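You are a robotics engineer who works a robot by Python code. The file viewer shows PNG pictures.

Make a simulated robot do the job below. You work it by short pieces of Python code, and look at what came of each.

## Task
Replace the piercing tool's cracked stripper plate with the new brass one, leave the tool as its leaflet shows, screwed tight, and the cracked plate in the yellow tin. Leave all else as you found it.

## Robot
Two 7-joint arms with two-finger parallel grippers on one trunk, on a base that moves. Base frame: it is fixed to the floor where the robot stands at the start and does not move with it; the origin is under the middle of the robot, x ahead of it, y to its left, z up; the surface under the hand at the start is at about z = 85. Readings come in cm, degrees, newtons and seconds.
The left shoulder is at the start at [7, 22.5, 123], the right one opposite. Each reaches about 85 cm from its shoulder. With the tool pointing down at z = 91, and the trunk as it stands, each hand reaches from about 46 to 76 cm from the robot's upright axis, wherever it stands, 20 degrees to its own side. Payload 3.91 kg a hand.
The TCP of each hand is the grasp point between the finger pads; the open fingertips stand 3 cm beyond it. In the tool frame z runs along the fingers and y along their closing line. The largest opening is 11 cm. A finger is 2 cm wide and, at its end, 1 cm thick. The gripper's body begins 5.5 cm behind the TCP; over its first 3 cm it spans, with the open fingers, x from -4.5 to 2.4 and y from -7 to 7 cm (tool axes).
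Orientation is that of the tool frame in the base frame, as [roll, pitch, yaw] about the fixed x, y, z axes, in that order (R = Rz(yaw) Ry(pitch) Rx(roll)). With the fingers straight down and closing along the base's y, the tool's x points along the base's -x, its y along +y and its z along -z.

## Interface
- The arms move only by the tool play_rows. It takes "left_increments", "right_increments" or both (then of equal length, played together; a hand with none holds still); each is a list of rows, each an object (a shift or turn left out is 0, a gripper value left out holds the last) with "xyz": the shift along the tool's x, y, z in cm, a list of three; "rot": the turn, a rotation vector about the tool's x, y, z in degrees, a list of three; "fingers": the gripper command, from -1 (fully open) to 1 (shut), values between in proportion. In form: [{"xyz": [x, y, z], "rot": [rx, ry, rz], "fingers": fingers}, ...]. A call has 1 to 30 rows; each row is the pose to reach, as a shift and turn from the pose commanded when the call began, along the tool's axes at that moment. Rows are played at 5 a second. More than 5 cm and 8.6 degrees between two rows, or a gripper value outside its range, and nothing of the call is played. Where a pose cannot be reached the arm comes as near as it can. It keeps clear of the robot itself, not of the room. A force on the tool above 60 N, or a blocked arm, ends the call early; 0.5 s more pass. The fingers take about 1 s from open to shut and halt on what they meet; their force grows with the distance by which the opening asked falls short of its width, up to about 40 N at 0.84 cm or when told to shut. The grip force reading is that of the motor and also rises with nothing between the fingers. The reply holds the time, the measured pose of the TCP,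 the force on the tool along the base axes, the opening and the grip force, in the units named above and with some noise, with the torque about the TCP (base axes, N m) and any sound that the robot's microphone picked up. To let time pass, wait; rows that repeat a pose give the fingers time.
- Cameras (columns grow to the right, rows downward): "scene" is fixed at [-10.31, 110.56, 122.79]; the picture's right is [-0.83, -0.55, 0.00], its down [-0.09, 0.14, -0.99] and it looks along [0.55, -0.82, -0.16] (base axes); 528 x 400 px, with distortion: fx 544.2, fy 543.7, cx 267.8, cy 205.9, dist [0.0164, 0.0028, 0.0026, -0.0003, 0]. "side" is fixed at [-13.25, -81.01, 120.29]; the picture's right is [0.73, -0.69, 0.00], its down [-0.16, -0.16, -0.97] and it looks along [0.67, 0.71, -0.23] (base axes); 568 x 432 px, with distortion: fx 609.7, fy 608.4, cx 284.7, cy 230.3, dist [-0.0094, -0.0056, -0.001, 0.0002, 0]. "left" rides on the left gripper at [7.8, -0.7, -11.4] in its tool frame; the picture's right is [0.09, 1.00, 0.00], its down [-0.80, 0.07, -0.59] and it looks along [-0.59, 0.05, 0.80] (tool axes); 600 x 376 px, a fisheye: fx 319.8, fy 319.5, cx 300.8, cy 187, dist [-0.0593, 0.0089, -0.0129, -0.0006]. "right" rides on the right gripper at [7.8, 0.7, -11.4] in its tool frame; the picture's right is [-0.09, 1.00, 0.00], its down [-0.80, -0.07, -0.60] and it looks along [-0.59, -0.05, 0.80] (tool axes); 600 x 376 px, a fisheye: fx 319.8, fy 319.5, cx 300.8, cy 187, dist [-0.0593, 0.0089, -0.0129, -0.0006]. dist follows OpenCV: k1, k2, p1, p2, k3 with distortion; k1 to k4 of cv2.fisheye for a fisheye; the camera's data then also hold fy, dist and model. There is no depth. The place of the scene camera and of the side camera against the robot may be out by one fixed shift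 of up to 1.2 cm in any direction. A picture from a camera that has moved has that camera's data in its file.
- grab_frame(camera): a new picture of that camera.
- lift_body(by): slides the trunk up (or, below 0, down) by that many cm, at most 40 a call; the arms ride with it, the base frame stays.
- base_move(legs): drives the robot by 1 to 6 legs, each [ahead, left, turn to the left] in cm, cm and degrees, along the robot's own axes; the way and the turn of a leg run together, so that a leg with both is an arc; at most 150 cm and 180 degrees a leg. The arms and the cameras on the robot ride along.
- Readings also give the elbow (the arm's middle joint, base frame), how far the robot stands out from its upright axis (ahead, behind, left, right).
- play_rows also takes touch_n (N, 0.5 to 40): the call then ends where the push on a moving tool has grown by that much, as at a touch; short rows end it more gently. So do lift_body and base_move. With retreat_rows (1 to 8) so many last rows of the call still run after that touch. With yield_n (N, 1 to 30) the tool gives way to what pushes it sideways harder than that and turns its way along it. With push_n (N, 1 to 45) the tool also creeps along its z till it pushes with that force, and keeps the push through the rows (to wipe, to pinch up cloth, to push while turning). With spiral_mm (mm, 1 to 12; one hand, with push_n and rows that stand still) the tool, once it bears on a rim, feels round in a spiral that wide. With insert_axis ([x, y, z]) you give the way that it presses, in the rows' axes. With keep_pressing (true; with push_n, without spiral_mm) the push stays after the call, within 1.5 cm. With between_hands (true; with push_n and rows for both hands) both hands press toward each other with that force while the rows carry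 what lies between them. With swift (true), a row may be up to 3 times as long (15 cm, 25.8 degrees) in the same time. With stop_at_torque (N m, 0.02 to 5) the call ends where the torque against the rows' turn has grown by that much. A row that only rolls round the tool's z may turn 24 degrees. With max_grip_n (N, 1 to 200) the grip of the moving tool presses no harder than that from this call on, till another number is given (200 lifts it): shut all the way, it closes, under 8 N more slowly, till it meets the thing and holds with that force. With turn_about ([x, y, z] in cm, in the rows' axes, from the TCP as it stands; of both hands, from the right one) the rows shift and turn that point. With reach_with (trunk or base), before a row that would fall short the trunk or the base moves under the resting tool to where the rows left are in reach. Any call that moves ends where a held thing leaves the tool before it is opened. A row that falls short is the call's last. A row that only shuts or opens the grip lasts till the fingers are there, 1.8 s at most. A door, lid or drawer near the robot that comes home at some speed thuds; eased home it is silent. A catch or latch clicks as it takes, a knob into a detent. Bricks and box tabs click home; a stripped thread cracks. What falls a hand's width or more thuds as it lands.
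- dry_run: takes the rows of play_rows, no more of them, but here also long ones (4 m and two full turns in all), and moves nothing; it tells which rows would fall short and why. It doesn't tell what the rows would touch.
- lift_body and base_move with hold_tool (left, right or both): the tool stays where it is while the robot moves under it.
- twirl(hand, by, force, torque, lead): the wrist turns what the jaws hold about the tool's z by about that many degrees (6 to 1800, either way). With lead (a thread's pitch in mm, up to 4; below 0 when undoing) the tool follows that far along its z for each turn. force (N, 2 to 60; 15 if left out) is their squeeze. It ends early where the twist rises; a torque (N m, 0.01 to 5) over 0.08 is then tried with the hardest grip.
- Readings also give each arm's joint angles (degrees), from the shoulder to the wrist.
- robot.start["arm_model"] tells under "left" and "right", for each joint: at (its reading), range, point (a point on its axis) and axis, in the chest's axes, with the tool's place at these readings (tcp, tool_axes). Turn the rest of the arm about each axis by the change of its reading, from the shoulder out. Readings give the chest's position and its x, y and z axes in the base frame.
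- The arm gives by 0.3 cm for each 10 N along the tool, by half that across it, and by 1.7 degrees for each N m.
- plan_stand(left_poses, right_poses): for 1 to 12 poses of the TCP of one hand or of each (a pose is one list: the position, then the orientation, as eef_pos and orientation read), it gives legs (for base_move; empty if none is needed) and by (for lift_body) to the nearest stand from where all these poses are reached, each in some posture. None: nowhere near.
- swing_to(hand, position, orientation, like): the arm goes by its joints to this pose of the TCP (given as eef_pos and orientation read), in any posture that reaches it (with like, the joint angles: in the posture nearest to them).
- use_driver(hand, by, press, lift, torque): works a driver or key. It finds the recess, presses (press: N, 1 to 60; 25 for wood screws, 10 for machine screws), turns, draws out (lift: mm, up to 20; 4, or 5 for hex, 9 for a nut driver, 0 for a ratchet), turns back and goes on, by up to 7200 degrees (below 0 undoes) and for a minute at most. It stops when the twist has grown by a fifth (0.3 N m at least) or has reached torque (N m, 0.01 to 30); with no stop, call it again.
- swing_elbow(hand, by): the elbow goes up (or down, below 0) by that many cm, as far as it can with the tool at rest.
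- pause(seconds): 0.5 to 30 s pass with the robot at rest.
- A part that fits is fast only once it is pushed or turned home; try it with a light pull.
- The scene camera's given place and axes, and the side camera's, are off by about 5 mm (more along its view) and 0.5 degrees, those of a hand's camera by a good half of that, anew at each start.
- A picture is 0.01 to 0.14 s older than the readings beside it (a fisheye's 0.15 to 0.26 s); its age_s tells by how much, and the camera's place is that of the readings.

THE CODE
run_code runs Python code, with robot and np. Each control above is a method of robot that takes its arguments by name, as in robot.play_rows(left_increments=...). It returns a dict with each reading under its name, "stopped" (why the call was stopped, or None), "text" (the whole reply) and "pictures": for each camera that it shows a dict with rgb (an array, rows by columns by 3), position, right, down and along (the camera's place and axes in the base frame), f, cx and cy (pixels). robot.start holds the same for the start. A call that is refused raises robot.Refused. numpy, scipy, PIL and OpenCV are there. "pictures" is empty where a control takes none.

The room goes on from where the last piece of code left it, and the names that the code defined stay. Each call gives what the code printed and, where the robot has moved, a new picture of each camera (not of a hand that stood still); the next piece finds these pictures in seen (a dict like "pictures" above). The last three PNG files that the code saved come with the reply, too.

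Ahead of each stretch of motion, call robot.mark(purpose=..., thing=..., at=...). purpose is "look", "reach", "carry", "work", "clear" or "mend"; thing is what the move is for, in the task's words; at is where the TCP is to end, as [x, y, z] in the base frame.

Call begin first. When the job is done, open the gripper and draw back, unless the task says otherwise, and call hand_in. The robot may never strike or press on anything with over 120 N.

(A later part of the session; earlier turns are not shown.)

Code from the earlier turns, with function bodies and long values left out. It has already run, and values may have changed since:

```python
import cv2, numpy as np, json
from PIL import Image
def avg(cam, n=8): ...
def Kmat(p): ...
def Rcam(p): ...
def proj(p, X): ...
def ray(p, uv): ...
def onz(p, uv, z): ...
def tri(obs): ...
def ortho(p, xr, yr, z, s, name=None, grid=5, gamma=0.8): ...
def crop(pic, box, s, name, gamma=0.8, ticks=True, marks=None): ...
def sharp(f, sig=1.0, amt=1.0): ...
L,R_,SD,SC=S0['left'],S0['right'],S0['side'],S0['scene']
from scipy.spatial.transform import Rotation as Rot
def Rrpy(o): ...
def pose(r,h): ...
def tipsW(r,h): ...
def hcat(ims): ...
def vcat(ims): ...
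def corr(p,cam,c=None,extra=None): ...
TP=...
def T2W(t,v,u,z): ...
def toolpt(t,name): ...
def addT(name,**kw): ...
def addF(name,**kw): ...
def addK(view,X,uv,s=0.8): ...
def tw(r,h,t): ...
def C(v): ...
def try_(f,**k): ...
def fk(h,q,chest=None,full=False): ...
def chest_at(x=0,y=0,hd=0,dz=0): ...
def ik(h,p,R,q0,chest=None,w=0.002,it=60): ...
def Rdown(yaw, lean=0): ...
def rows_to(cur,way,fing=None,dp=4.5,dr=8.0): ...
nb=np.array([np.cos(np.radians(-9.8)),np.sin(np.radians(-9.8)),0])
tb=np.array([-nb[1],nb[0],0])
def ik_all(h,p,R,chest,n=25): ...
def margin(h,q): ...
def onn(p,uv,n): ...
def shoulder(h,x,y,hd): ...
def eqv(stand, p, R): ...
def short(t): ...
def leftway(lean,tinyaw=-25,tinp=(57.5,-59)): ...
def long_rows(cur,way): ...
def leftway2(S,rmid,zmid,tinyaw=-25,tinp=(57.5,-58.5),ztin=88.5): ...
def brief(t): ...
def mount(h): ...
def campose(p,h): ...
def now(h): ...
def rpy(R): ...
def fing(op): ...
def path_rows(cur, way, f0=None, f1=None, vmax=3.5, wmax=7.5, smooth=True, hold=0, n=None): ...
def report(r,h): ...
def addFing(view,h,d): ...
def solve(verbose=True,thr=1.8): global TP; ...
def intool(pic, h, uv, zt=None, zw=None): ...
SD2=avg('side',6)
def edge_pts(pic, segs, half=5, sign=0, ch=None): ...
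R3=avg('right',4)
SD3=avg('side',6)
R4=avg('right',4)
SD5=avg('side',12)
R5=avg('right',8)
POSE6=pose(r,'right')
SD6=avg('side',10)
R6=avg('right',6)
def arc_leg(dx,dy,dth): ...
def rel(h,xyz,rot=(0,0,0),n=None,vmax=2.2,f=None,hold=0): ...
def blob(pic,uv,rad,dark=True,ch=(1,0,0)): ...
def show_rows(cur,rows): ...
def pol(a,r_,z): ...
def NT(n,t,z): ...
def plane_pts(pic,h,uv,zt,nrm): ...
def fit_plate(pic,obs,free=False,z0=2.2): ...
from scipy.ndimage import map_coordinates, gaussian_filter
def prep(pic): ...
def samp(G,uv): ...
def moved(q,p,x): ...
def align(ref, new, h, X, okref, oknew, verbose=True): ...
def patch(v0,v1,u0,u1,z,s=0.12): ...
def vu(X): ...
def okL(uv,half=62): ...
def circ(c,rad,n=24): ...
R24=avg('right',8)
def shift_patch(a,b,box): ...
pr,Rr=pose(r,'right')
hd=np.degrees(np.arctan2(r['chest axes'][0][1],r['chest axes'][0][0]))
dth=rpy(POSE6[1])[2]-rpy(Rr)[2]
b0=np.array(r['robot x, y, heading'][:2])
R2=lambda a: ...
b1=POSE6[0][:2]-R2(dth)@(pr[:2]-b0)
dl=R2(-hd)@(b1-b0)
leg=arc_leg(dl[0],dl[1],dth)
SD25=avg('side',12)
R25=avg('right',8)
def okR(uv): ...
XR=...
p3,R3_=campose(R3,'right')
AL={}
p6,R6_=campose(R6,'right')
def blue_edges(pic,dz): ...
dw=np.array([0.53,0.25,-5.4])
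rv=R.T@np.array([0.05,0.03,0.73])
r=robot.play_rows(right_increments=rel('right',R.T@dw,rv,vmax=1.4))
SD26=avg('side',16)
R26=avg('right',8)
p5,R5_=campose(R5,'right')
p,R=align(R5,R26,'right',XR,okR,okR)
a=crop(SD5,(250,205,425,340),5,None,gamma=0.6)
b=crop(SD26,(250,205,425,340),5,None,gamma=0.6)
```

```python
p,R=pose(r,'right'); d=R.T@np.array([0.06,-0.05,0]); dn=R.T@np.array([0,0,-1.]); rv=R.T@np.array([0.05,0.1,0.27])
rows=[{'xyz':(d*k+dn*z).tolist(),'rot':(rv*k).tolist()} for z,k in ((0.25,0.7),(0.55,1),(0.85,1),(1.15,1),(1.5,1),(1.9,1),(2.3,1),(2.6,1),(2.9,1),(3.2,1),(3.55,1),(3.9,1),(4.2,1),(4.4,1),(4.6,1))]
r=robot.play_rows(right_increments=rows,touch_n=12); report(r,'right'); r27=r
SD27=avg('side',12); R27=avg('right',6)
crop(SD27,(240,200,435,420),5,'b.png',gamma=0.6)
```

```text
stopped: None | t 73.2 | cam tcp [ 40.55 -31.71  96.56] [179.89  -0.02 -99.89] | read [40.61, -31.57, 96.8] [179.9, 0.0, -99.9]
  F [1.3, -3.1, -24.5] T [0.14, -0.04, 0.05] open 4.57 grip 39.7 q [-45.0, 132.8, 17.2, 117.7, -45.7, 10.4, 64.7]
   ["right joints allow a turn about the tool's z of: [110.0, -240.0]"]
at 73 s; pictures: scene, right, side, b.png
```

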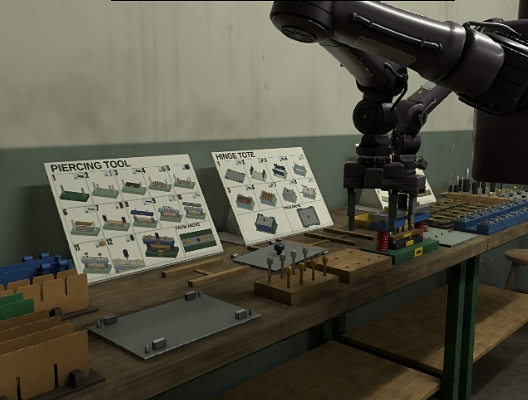

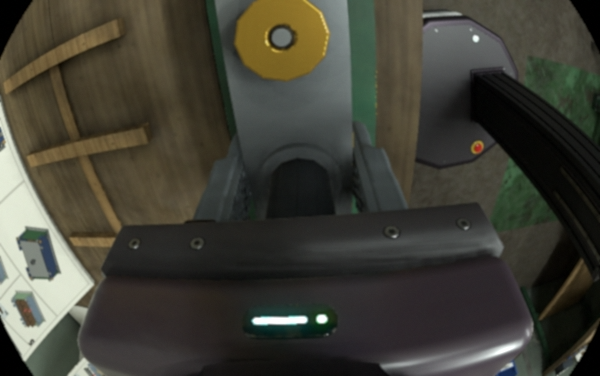

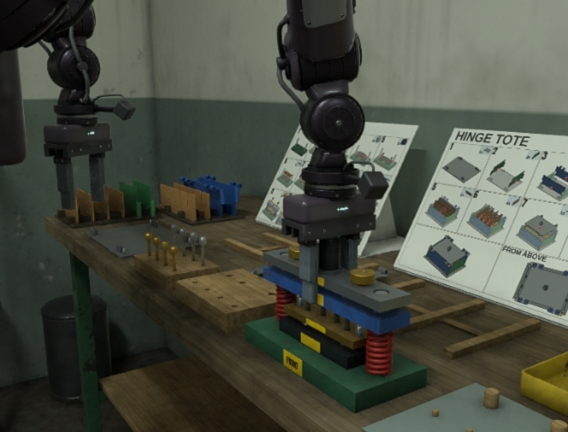

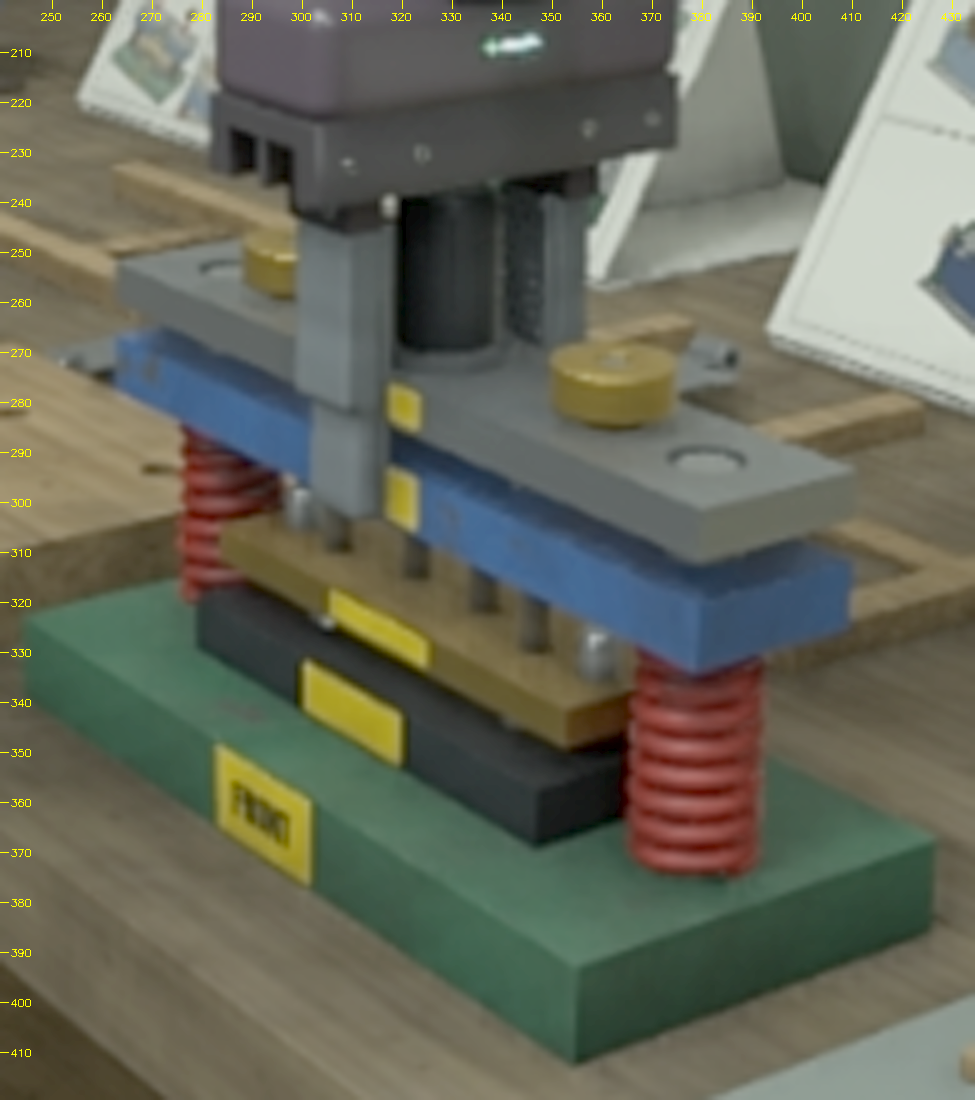

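```python
rows=[{'xyz':[-0.02,0,z]} for z in (0.1,0.2,0.3,0.4,0.5)]
r=robot.play_rows(right_increments=rows,touch_n=25); report(r,'right'); r28=r
SD28=avg('side',12)
for box in ((352,265,378,286),(265,266,296,286),(372,312,412,334)): print(box,shift_patch(SD2,SD28,box))
```

```text
stopped: None | t 74.4 | cam tcp [ 40.56 -31.7   96.55] [179.92  -0.02 -99.89] | read [40.6, -31.57, 96.8] [179.9, 0.0, -99.9]
  F [-2.3, -2.0, -10.3] T [-0.05, -0.07, -0.04] open 4.57 grip 40.7 q [-45.4, 133.0, 17.3, 117.1, -45.5, 10.6, 64.4]
   ["right joints allow a turn about the tool's z of: [110.0, -240.0]"]
(352, 265, 378, 286) (array([-0.41, -0.07], dtype=float32), 0.963)
(265, 266, 296, 286) (array([-0.45, -0.27], dtype=float32), 0.845)
(372, 312, 412, 334) (array([-0.31, -0.11], dtype=float32), 0.993)
at 74 s; pictures: scene, side
```

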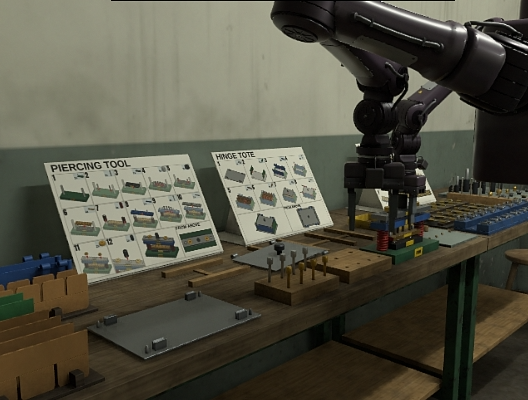

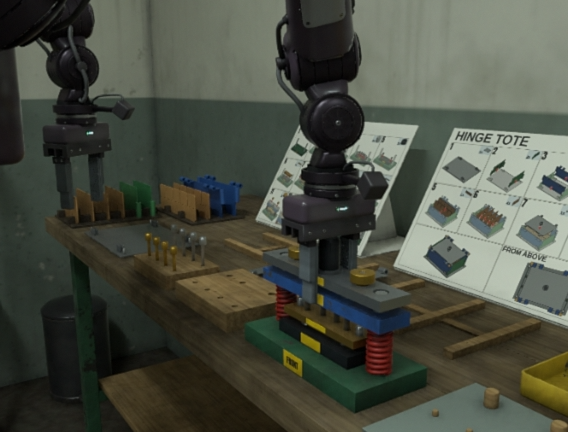

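```python
print('nut in tool frame',intool(R27,'right',[(281.6,37.5)],zw=TP['zn']-0.1))
f62=fing(6.2)
robot.mark(purpose='clear',thing="piercing tool's upper half",at=[40.6,-31.6,96.5])
r=robot.play_rows(right_increments=[{'fingers':f62}]); report(r,'right')
p,R=pose(r,'right'); zc=now('right')[0][2]; zt=100.45-(p[2]+zc)/2
I=(np.zeros(3),np.eye(3))
rows=path_rows(I,[(np.array([1.5,0,-zt-0.1]),np.eye(3)),(np.array([6.40,-0.02,-zt]),np.eye(3))],vmax=2.0,f1=f62)
for w in rows[-2:]: w['fingers']=fing(4.6)
print(zt,len(rows),brief(try_(robot.dry_run,right_increments=rows)))
robot.mark(purpose='reach',thing='right nut',at=toolpt(TP,'nutR').round(2).tolist()[:2]+[100.45])
r=robot.play_rows(right_increments=rows); report(r,'right'); r29=r
SD29=avg('side',12); R29=avg('right',8)
crop(SD29,(290,210,430,340),7,'b.png',gamma=0.6); crop(R29,(220,80,380,235),6,'a.png',gamma=0.7)
```

```text
nut in tool frame [[ 6.37043467 -0.00128136 -1.9287929 ]]
stopped: None | t 77.0 | cam tcp [ 40.56 -31.78  96.76] [ 179.6     0.05 -100.  ] | read [40.54, -31.6, 96.86] [179.7, 0.2, -99.9]
  F [-0.8, 0.3, 0.3] T [0.0, -0.01, -0.02] open 6.18 grip 0.0 q [-45.3, 132.8, 17.2, 116.9, -45.6, 11.0, 64.1]
   ["right joints allow a turn about the tool's z of: [110.0, -240.0]"]
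3.638996217572597 6 every row is in reach
stopped: None | t 78.6 | cam tcp [ 39.39 -37.91  99.47] [179.86  -0.04 -99.89] | read [39.48, -37.75, 99.6] [179.9, 0.1, -100.0]
  F [-2.0, 1.8, 0.2] T [0.07, 0.05, 0.01] open 4.64 grip 1.5 q [-32.1, 125.8, 6.7, 115.9, -50.2, 14.5, 52.8]
   ["right joints allow a turn about the tool's z of: [120.0, -230.0]"]
at 79 s; pictures: scene, right, side, b.png, a.png
```

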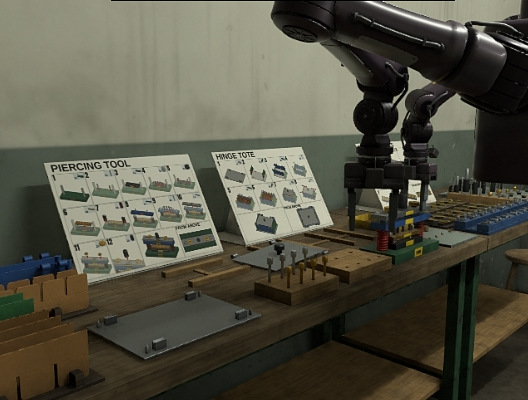

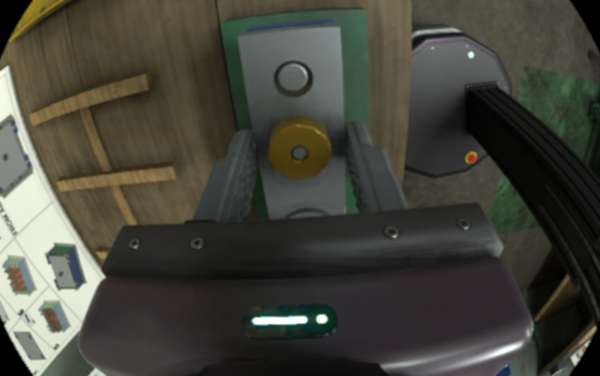

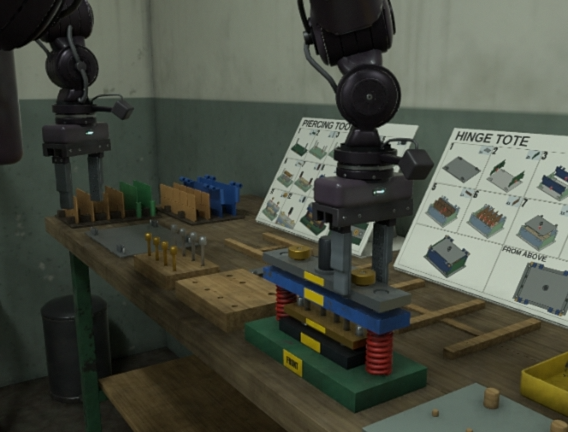

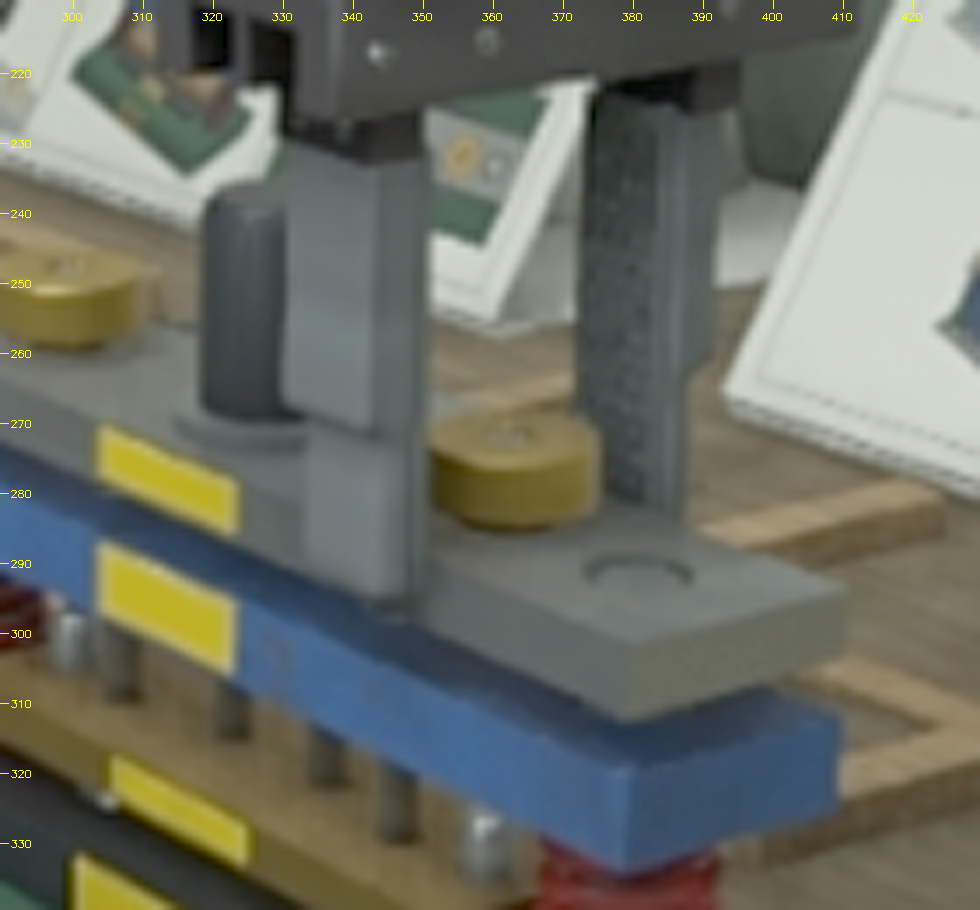

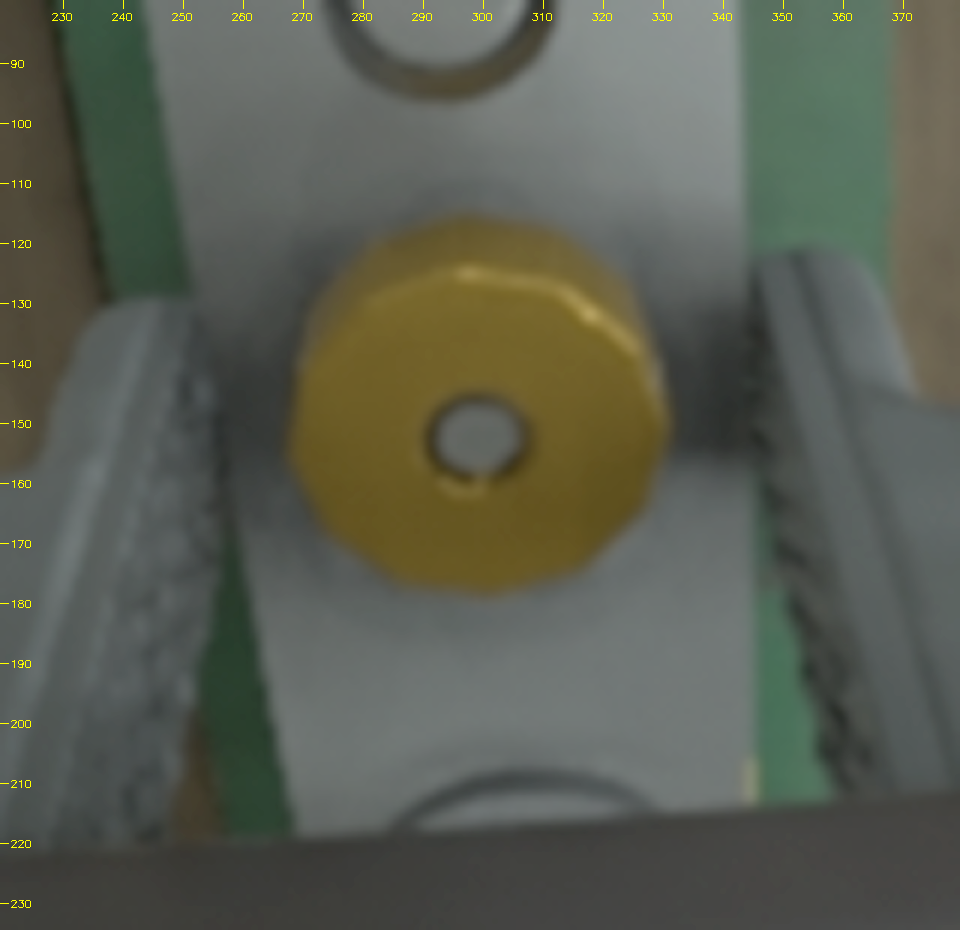

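```python
p,R=campose(R29,'right')
print('nut',intool(R29,'right',[(299.2,152.5)],zw=TP['zn']-0.1),'pillar',intool(R29,'right',[(293.5,76)],zw=TP['zp']))
r=robot.play_rows(right_increments=[{'xyz':[0,0,-0.45]},{'xyz':[0,0,-0.85]}]); report(r,'right'); r30=r
SD30=avg('side',12); R30=avg('right',12)
crop(SD30,(290,210,430,340),7,'b.png',gamma=0.6); crop(R30,(220,50,380,235),6,'a.png',gamma=0.7)
```

```text
nut [[0.52465419 0.00186916 0.98568375]] pillar [[3.77810627 0.03091651 2.44656828]]
stopped: None | t 79.3 | cam tcp [ 39.61 -37.99 100.51] [179.99  -0.08 -99.92] | read [39.63, -37.85, 100.59] [-179.9, 0.0, -99.7]
  F [0.0, -0.2, -1.1] T [-0.05, -0.02, -0.01] open 4.56 grip 0.0 q [-30.1, 125.9, 6.4, 116.3, -51.2, 15.3, 52.7]
   ["right joints allow a turn about the tool's z of: [120.0, -230.0]"]
at 79 s; pictures: scene, right, side, b.png, a.png
```

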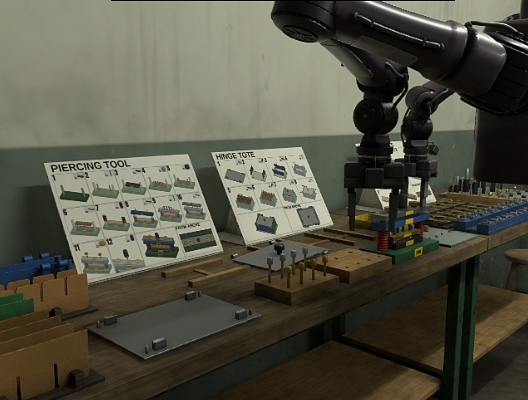

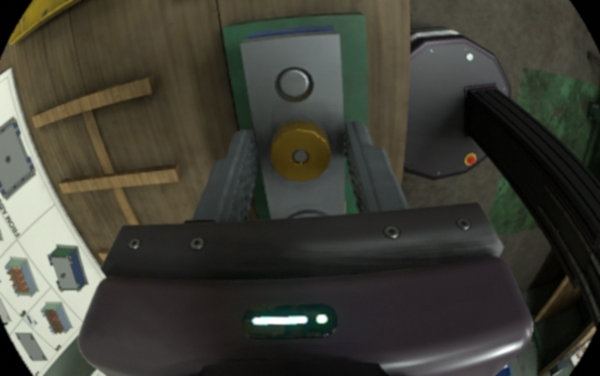

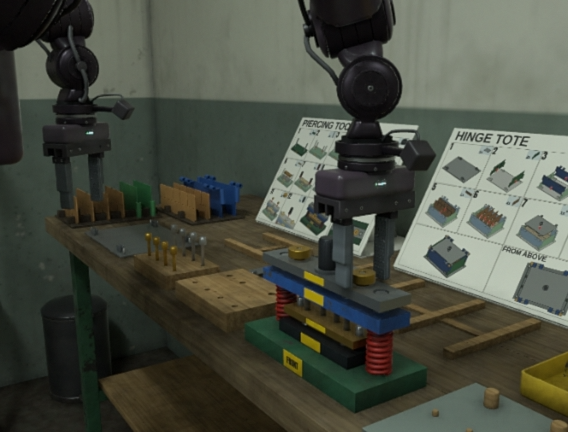

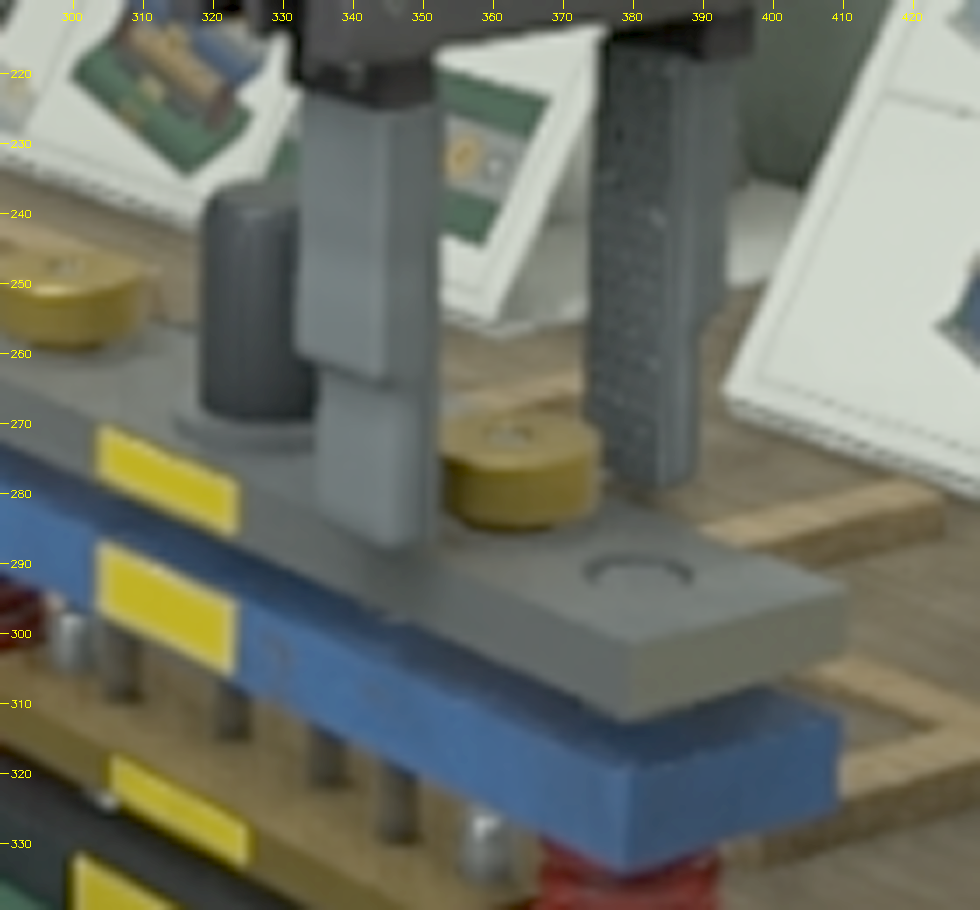

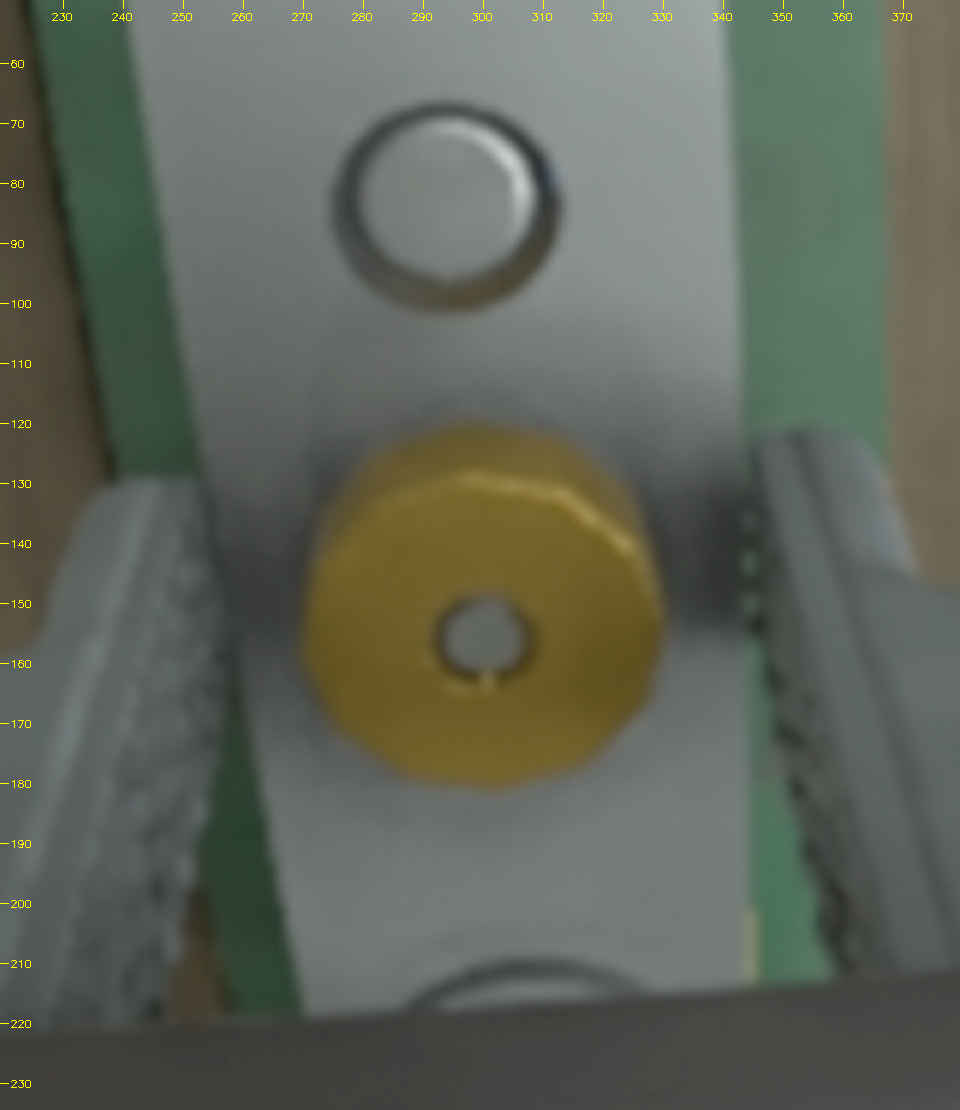

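```python
R30b=avg('right',4); print(R30b['age_s'],shift_patch(R30,R30b,(265,115,335,185)))
for zt in (1.5,1.7,1.9,2.1):
    a=intool(R30,'right',[(300.3,155.7),(270,156),(330.3,152.5)],zt=zt+np.array([0.08,0.05,0.05])); b=intool(R30,'right',[(294,84)],zt=zt+1.5)
    print(zt,a[0,:2].round(2),'dia',round(a[2,1]-a[1,1],2),'pillar',b[0,:2].round(2),'span',round(b[0,0]-a[0,0],2))
a=intool(R27,'right',[(235,44),(329,31)],zt=-1.9); print('dia',np.linalg.norm(a[0]-a[1]))
```

```text
0.235 (array([-0.02, -0.01], dtype=float32), 0.999)
1.5 [-0.01  0.01] dia 2.92 pillar [ 3.2  -0.01] span 3.21
1.7 [-0.13 -0.  ] dia 2.96 pillar [ 3.14 -0.02] span 3.27
1.9 [-0.25 -0.01] dia 3.01 pillar [ 3.07 -0.03] span 3.32
2.1 [-0.37 -0.02] dia 3.05 pillar [ 3.01 -0.04] span 3.38
dia 2.9115325444714126
at 79 s; pictures: none, as the robot has not moved
```

```python
robot.mark(purpose='work',thing='right nut',at=[39.55,-37.9,100.5])
r=robot.twirl(hand='right',by=30,torque=0.3,lead=1.0); report(r,'right'); r31=r
SD31=avg('side',12); R31=avg('right',12)
crop(SD31,(290,210,430,340),6,'b.png',gamma=0.6); crop(R31,(220,50,380,235),5,'a.png',gamma=0.7)
```

```text
stopped: None | t 85.7 | cam tcp [ 39.41 -37.97 100.45] [ 179.72    0.11 -129.79] | read [39.5, -37.94, 100.54] [179.7, 0.1, -129.6]
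  F [0.4, -0.6, -0.2] T [-0.02, 0.03, -0.02] open 4.5 grip 0.2 q [-32.0, 120.1, 11.7, 115.5, -57.7, 13.1, 79.9]
   ['fingers rolled: 30.0', 'strokes: 1']
at 86 s; pictures: scene, right, side, b.png, a.png
```

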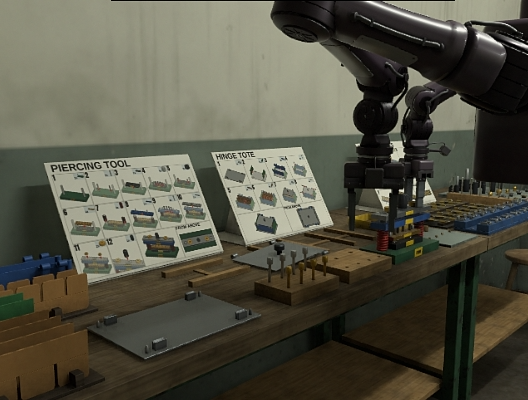

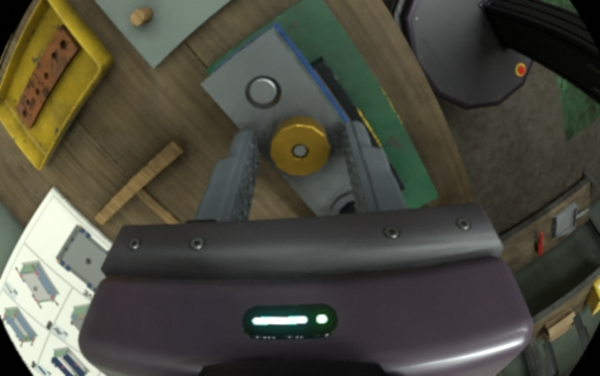

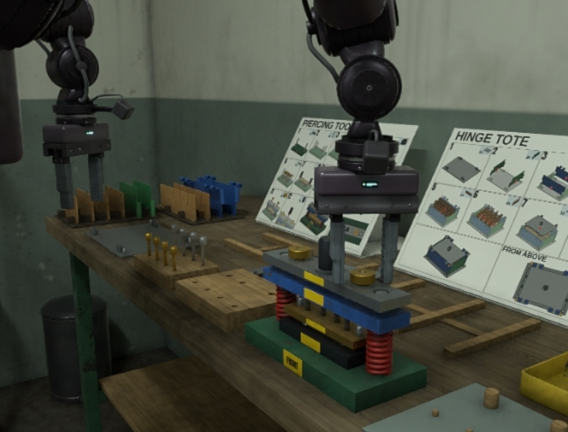

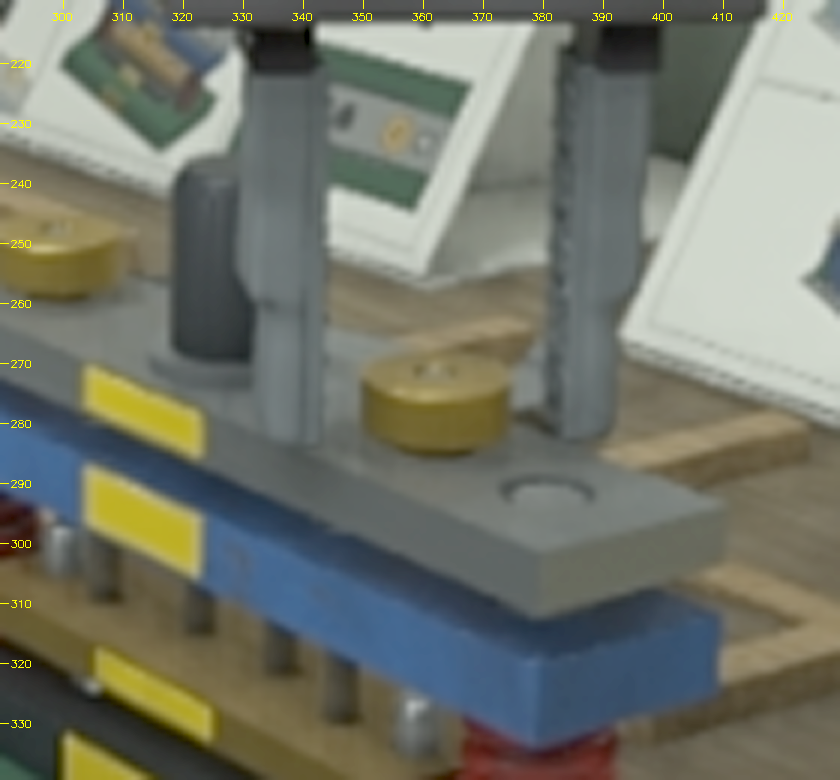

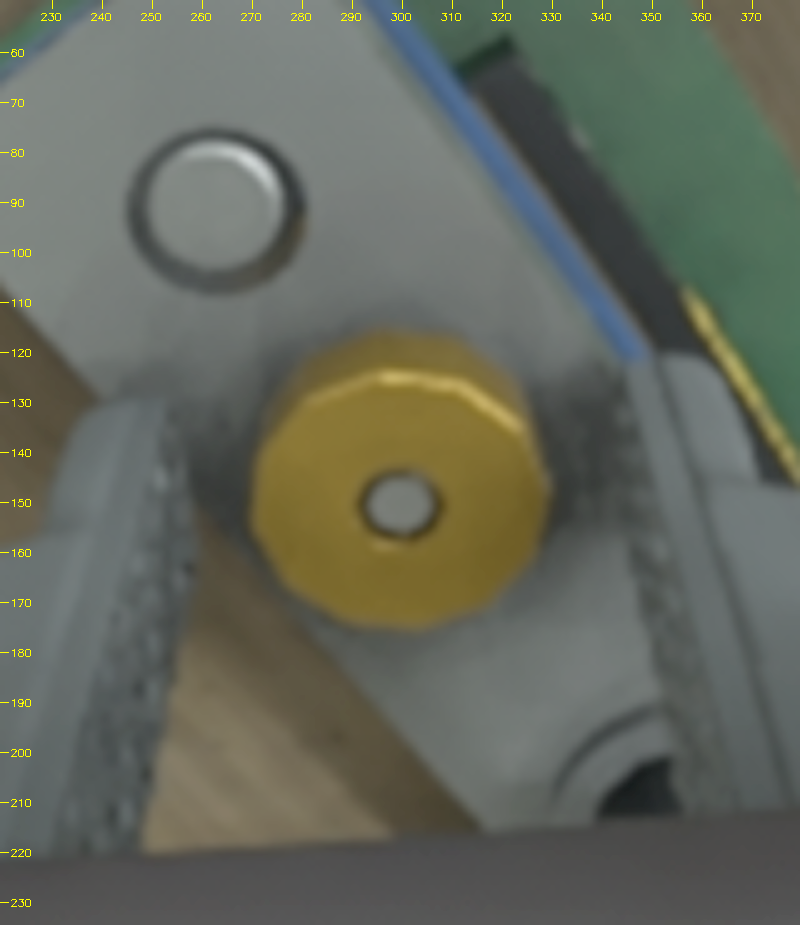

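```python
print(r['text'])
def nutview(pic,h,uv,zt,s=110,half=1.8):
    q=corr(pic,h); p,R=campose(pic,h); c=p+R@intool(pic,h,[uv],zt=zt)[0]
    g=np.arange(-half,half,1/s); A,B=np.meshgrid(-g,-g,indexing='ij'); X=c+A.reshape(-1,1)*nb+B.reshape(-1,1)*tb
    u=proj(q,X).astype(np.float32).reshape(*A.shape,2); im=cv2.remap(pic['f32'],u[...,0],u[...,1],cv2.INTER_CUBIC)
    m=im[int(half*s)-100:int(half*s)+100,int(half*s)-130:int(half*s)-70].mean((0,1)); gl=im.mean(2); hp=gl-gaussian_filter(gl,25)
    return np.clip(im*1.3,0,255).astype(np.uint8),np.repeat(np.clip(128+hp*18,0,255).astype(np.uint8)[...,None],3,2)
R31=avg('right',30)
v=[nutview(R5,'right',(281.6,37.5),-1.93),nutview(R30,'right',(300.3,155.7),1.5),nutview(R31,'right',(299.7,150.3),1.9)]
Image.fromarray(vcat([hcat([x[0] for x in v]),hcat([x[1] for x in v])])).save('a.png')
a=crop(SD,(345,260,382,292),14,None,gamma=0.7); b=crop(avg('side',20),(345,260,382,292),14,None,gamma=0.7)
Image.fromarray(hcat([a,b])).save('b.png')
```

```text
time: 85.7
left_eef_pos: [30.23, 14.04, 103.63]
left_orientation: [-179.9, 0.3, -64.2]
left_ft_force: [0.1, 0.6, -1.1]
left_mean force: [-0.2, -0.16, -0.05]
left_torque: [-0.01, 0.0, 0.04]
left_opening: 6.37
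left_grip_force: 0.0
left_joint angles: [115.5, 42.5, -113.4, 141.2, -72.4, 7.3, -57.4]
left_elbow: [28.91, 41.56, 138.58]
right_eef_pos: [39.5, -37.94, 100.54]
right_orientation: [179.7, 0.1, -129.6]
right_ft_force: [0.4, -0.6, -0.2]
right_mean force: [-0.13, -0.47, 0.13]
right_torque: [-0.02, 0.03, -0.02]
right_opening: 4.5
right_grip_force: 0.2
right_joint angles: [-32.0, 120.1, 11.7, 115.5, -57.7, 13.1, 79.9]
right_elbow: [16.09, -48.16, 141.11]
trunk travel left (down, up): [-78.7, 15.3]
robot x, y, heading: [0.26, 0.54, -0.8]
stands out: [46.0, 26.5, 48.7, 56.3]
chest position: [0.46, 0.41, 129.28]
chest axes: [[0.9999, -0.0139, -0.0033], [0.0139, 0.9999, 0.0009], [0.0033, -0.0009, 1.0]]
fingers rolled: 30.0
strokes: 1
at 86 s; pictures: a.png, b.png
```

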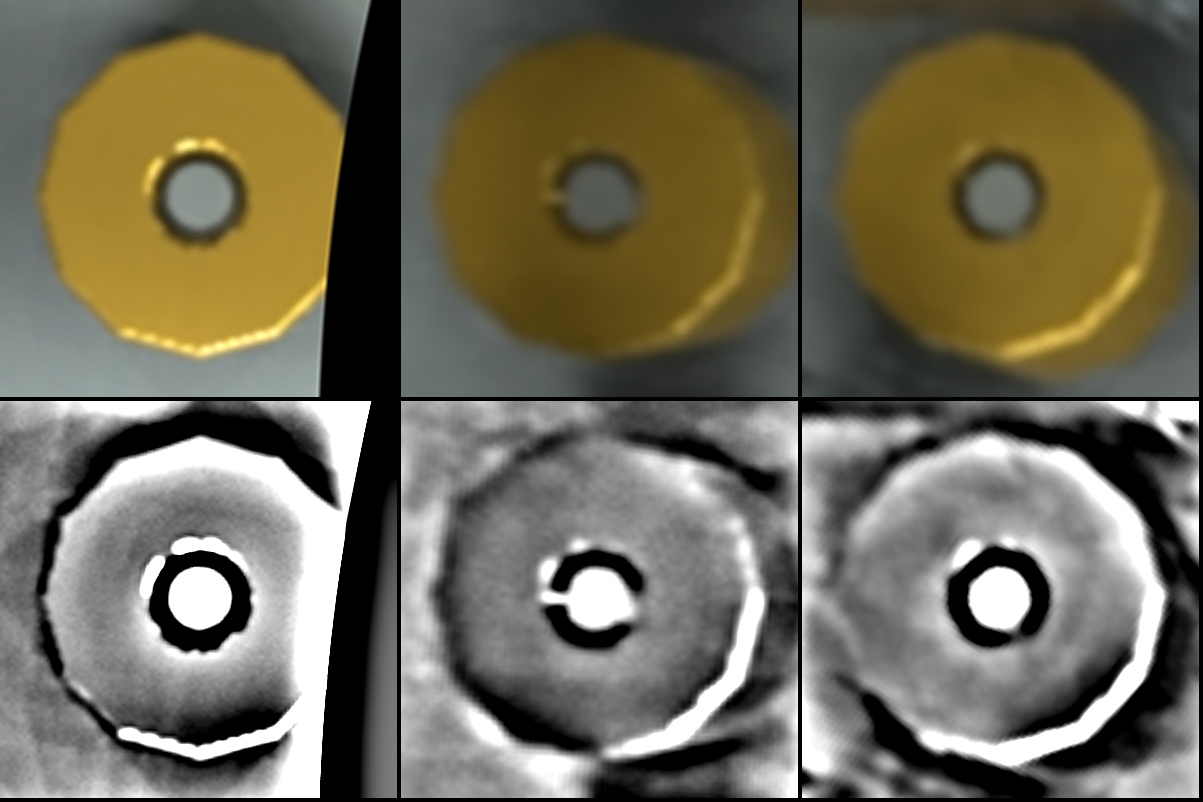

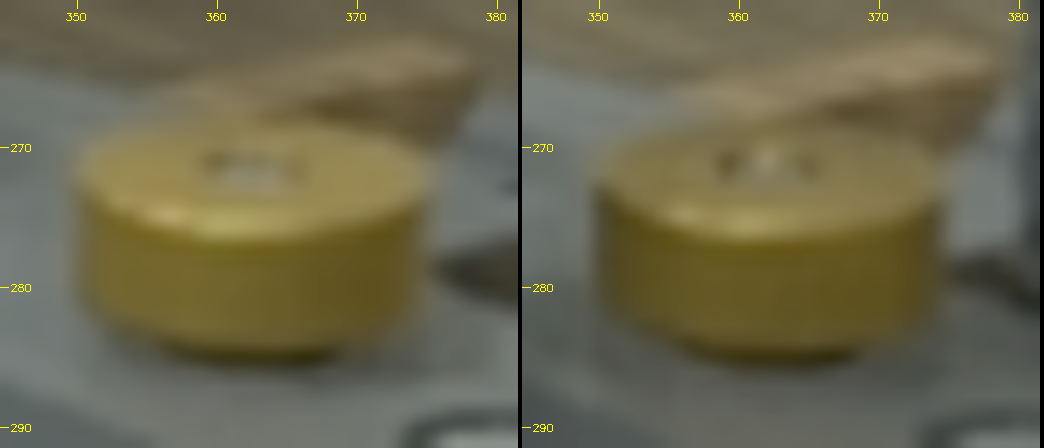

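```python
r=robot.play_rows(right_increments=[{'fingers':1}]); report(r,'right'); y0=r['right_orientation'][2]
rows=[{'rot':[0,0,a]} for a in (0.3,0.6,1.0,1.4,1.9,2.5,3.2,4,5,6,7.5,9,10.5,12)]
r=robot.play_rows(right_increments=rows,stop_at_torque=0.3); report(r,'right'); r32=r; print('turned',y0-r['right_orientation'][2])
```

```text
stopped: None | t 86.7 | cam tcp [ 39.62 -38.   100.46] [ 179.96    0.02 -129.8 ] | read [39.52, -37.91, 100.54] [-180.0, 0.0, -129.7]
  F [1.9, 1.0, -0.7] T [0.01, 0.01, -0.03] open 2.87 grip 39.9 q [-31.9, 120.2, 11.7, 115.7, -57.7, 12.8, 80.0]
   ["right joints allow a turn about the tool's z of: [90.0, -260.0]"]
stopped: None | t 90.6 | cam tcp [ 39.58 -37.84 100.45] [ 179.96    0.03 -141.38] | read [39.55, -37.93, 100.53] [179.9, -0.1, -141.4]
  F [-0.6, -2.1, 1.7] T [0.0, 0.03, 0.16] open 2.87 grip 40.1 q [-32.9, 119.2, 13.4, 115.4, -59.1, 12.4, 91.3]
   ["right joints allow a turn about the tool's z of: [80.0, -270.0]"]
turned 11.700000000000017
at 91 s; pictures: scene, right, side
```

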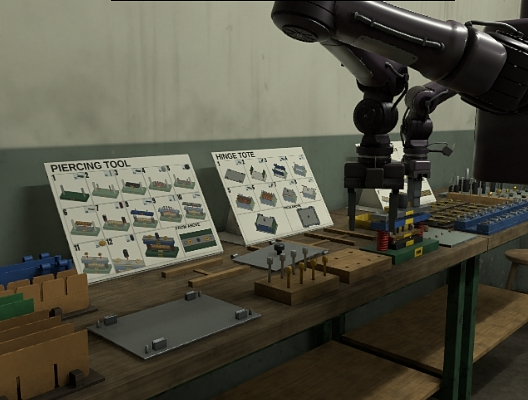

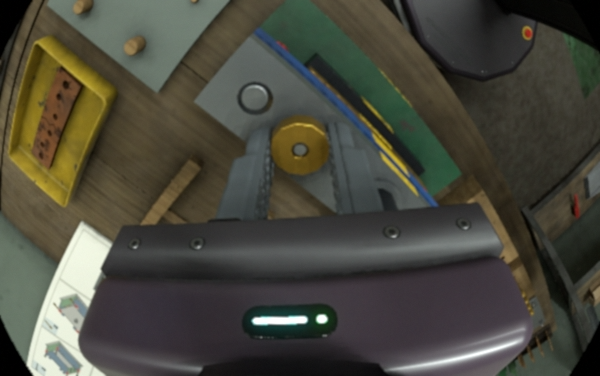

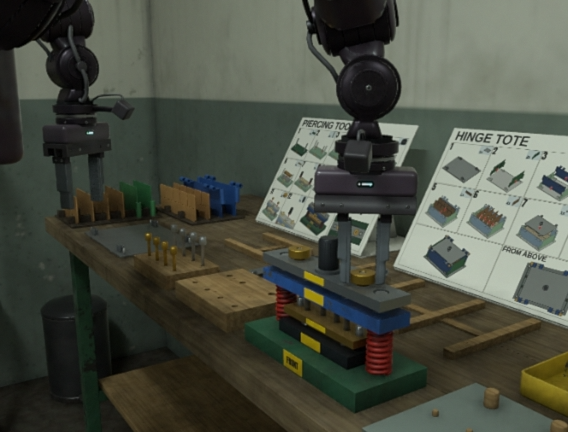

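```python
R32=avg('right',30)
v=[nutview(R5,'right',(281.6,37.5),-1.93),nutview(R31,'right',(299.7,150.3),1.9),nutview(R32,'right',(299.9,150.3),1.9)]
Image.fromarray(vcat([hcat([x[0] for x in v]),hcat([x[1] for x in v])])).save('a.png')
a=crop(R31,(255,105,345,190),7,None,gamma=0.7); b=crop(R32,(255,105,345,190),7,None,gamma=0.7)
Image.fromarray(hcat([a,b])).save('b.png')
```

```text
at 91 s; pictures: a.png, b.png
```

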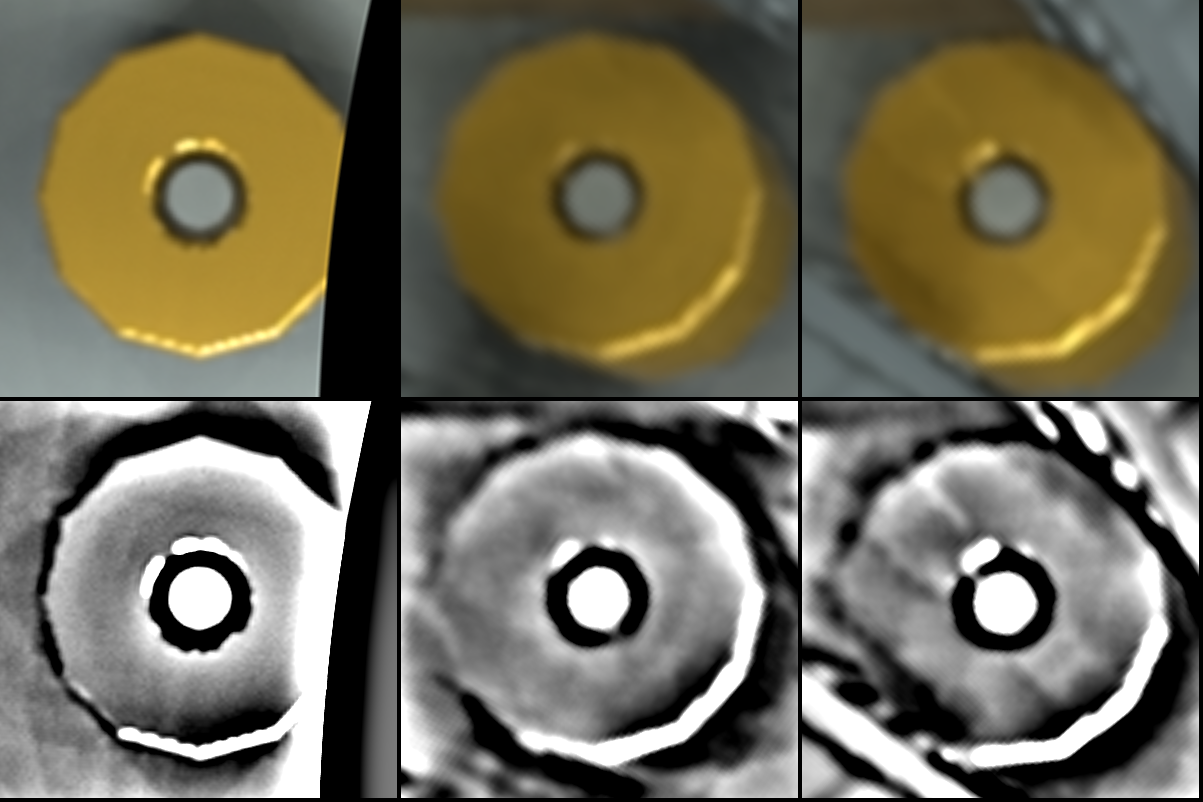

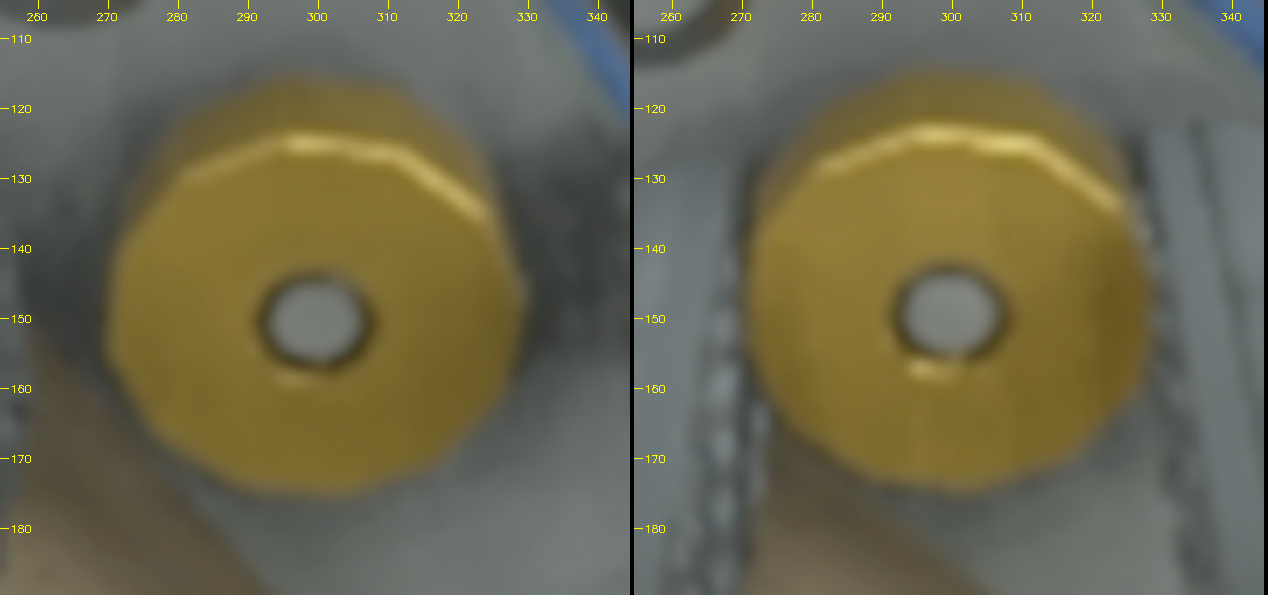

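```python
y0=r['right_orientation'][2]
rows=[{'rot':[0,0,float(a)]} for a in np.arange(1.5,24.1,1.5)]
r=robot.play_rows(right_increments=rows,stop_at_torque=0.15); report(r,'right'); r33=r; print('turned',y0-r['right_orientation'][2])
R33=avg('right',12); SD33=avg('side',16)
a=crop(R32,(255,105,345,190),6,None,gamma=0.7); b=crop(R33,(255,105,345,190),6,None,gamma=0.7)
Image.fromarray(hcat([a,b])).save('b.png')
for box in ((372,295,412,314),(372,314,412,334),(265,266,296,286),(340,380,426,412)): print(box,shift_patch(SD31,SD33,box))
```

```text
stopped: None | t 94.1 | cam tcp [ 39.52 -38.05 100.47] [-179.97   -0.1  -165.38] | read [39.65, -37.96, 100.58] [179.9, 0.1, -165.3]
  F [2.0, -1.0, -0.6] T [0.0, -0.03, 0.2] open 2.87 grip 40.2 q [-33.9, 116.8, 15.9, 115.2, -61.7, 11.2, 114.2]
   ["right joints allow a turn about the tool's z of: [60.0, -300.0]"]
turned 23.900000000000006
(372, 295, 412, 314) (array([0.04, 0.04], dtype=float32), 0.991)
(372, 314, 412, 334) (array([-0.18,  0.1 ], dtype=float32), 0.997)
(265, 266, 296, 286) (array([ 0.06, -0.01], dtype=float32), 0.999)
(340, 380, 426, 412) (array([0.02, 0.03], dtype=float32), 0.998)
at 94 s; pictures: scene, right, side, b.png
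```

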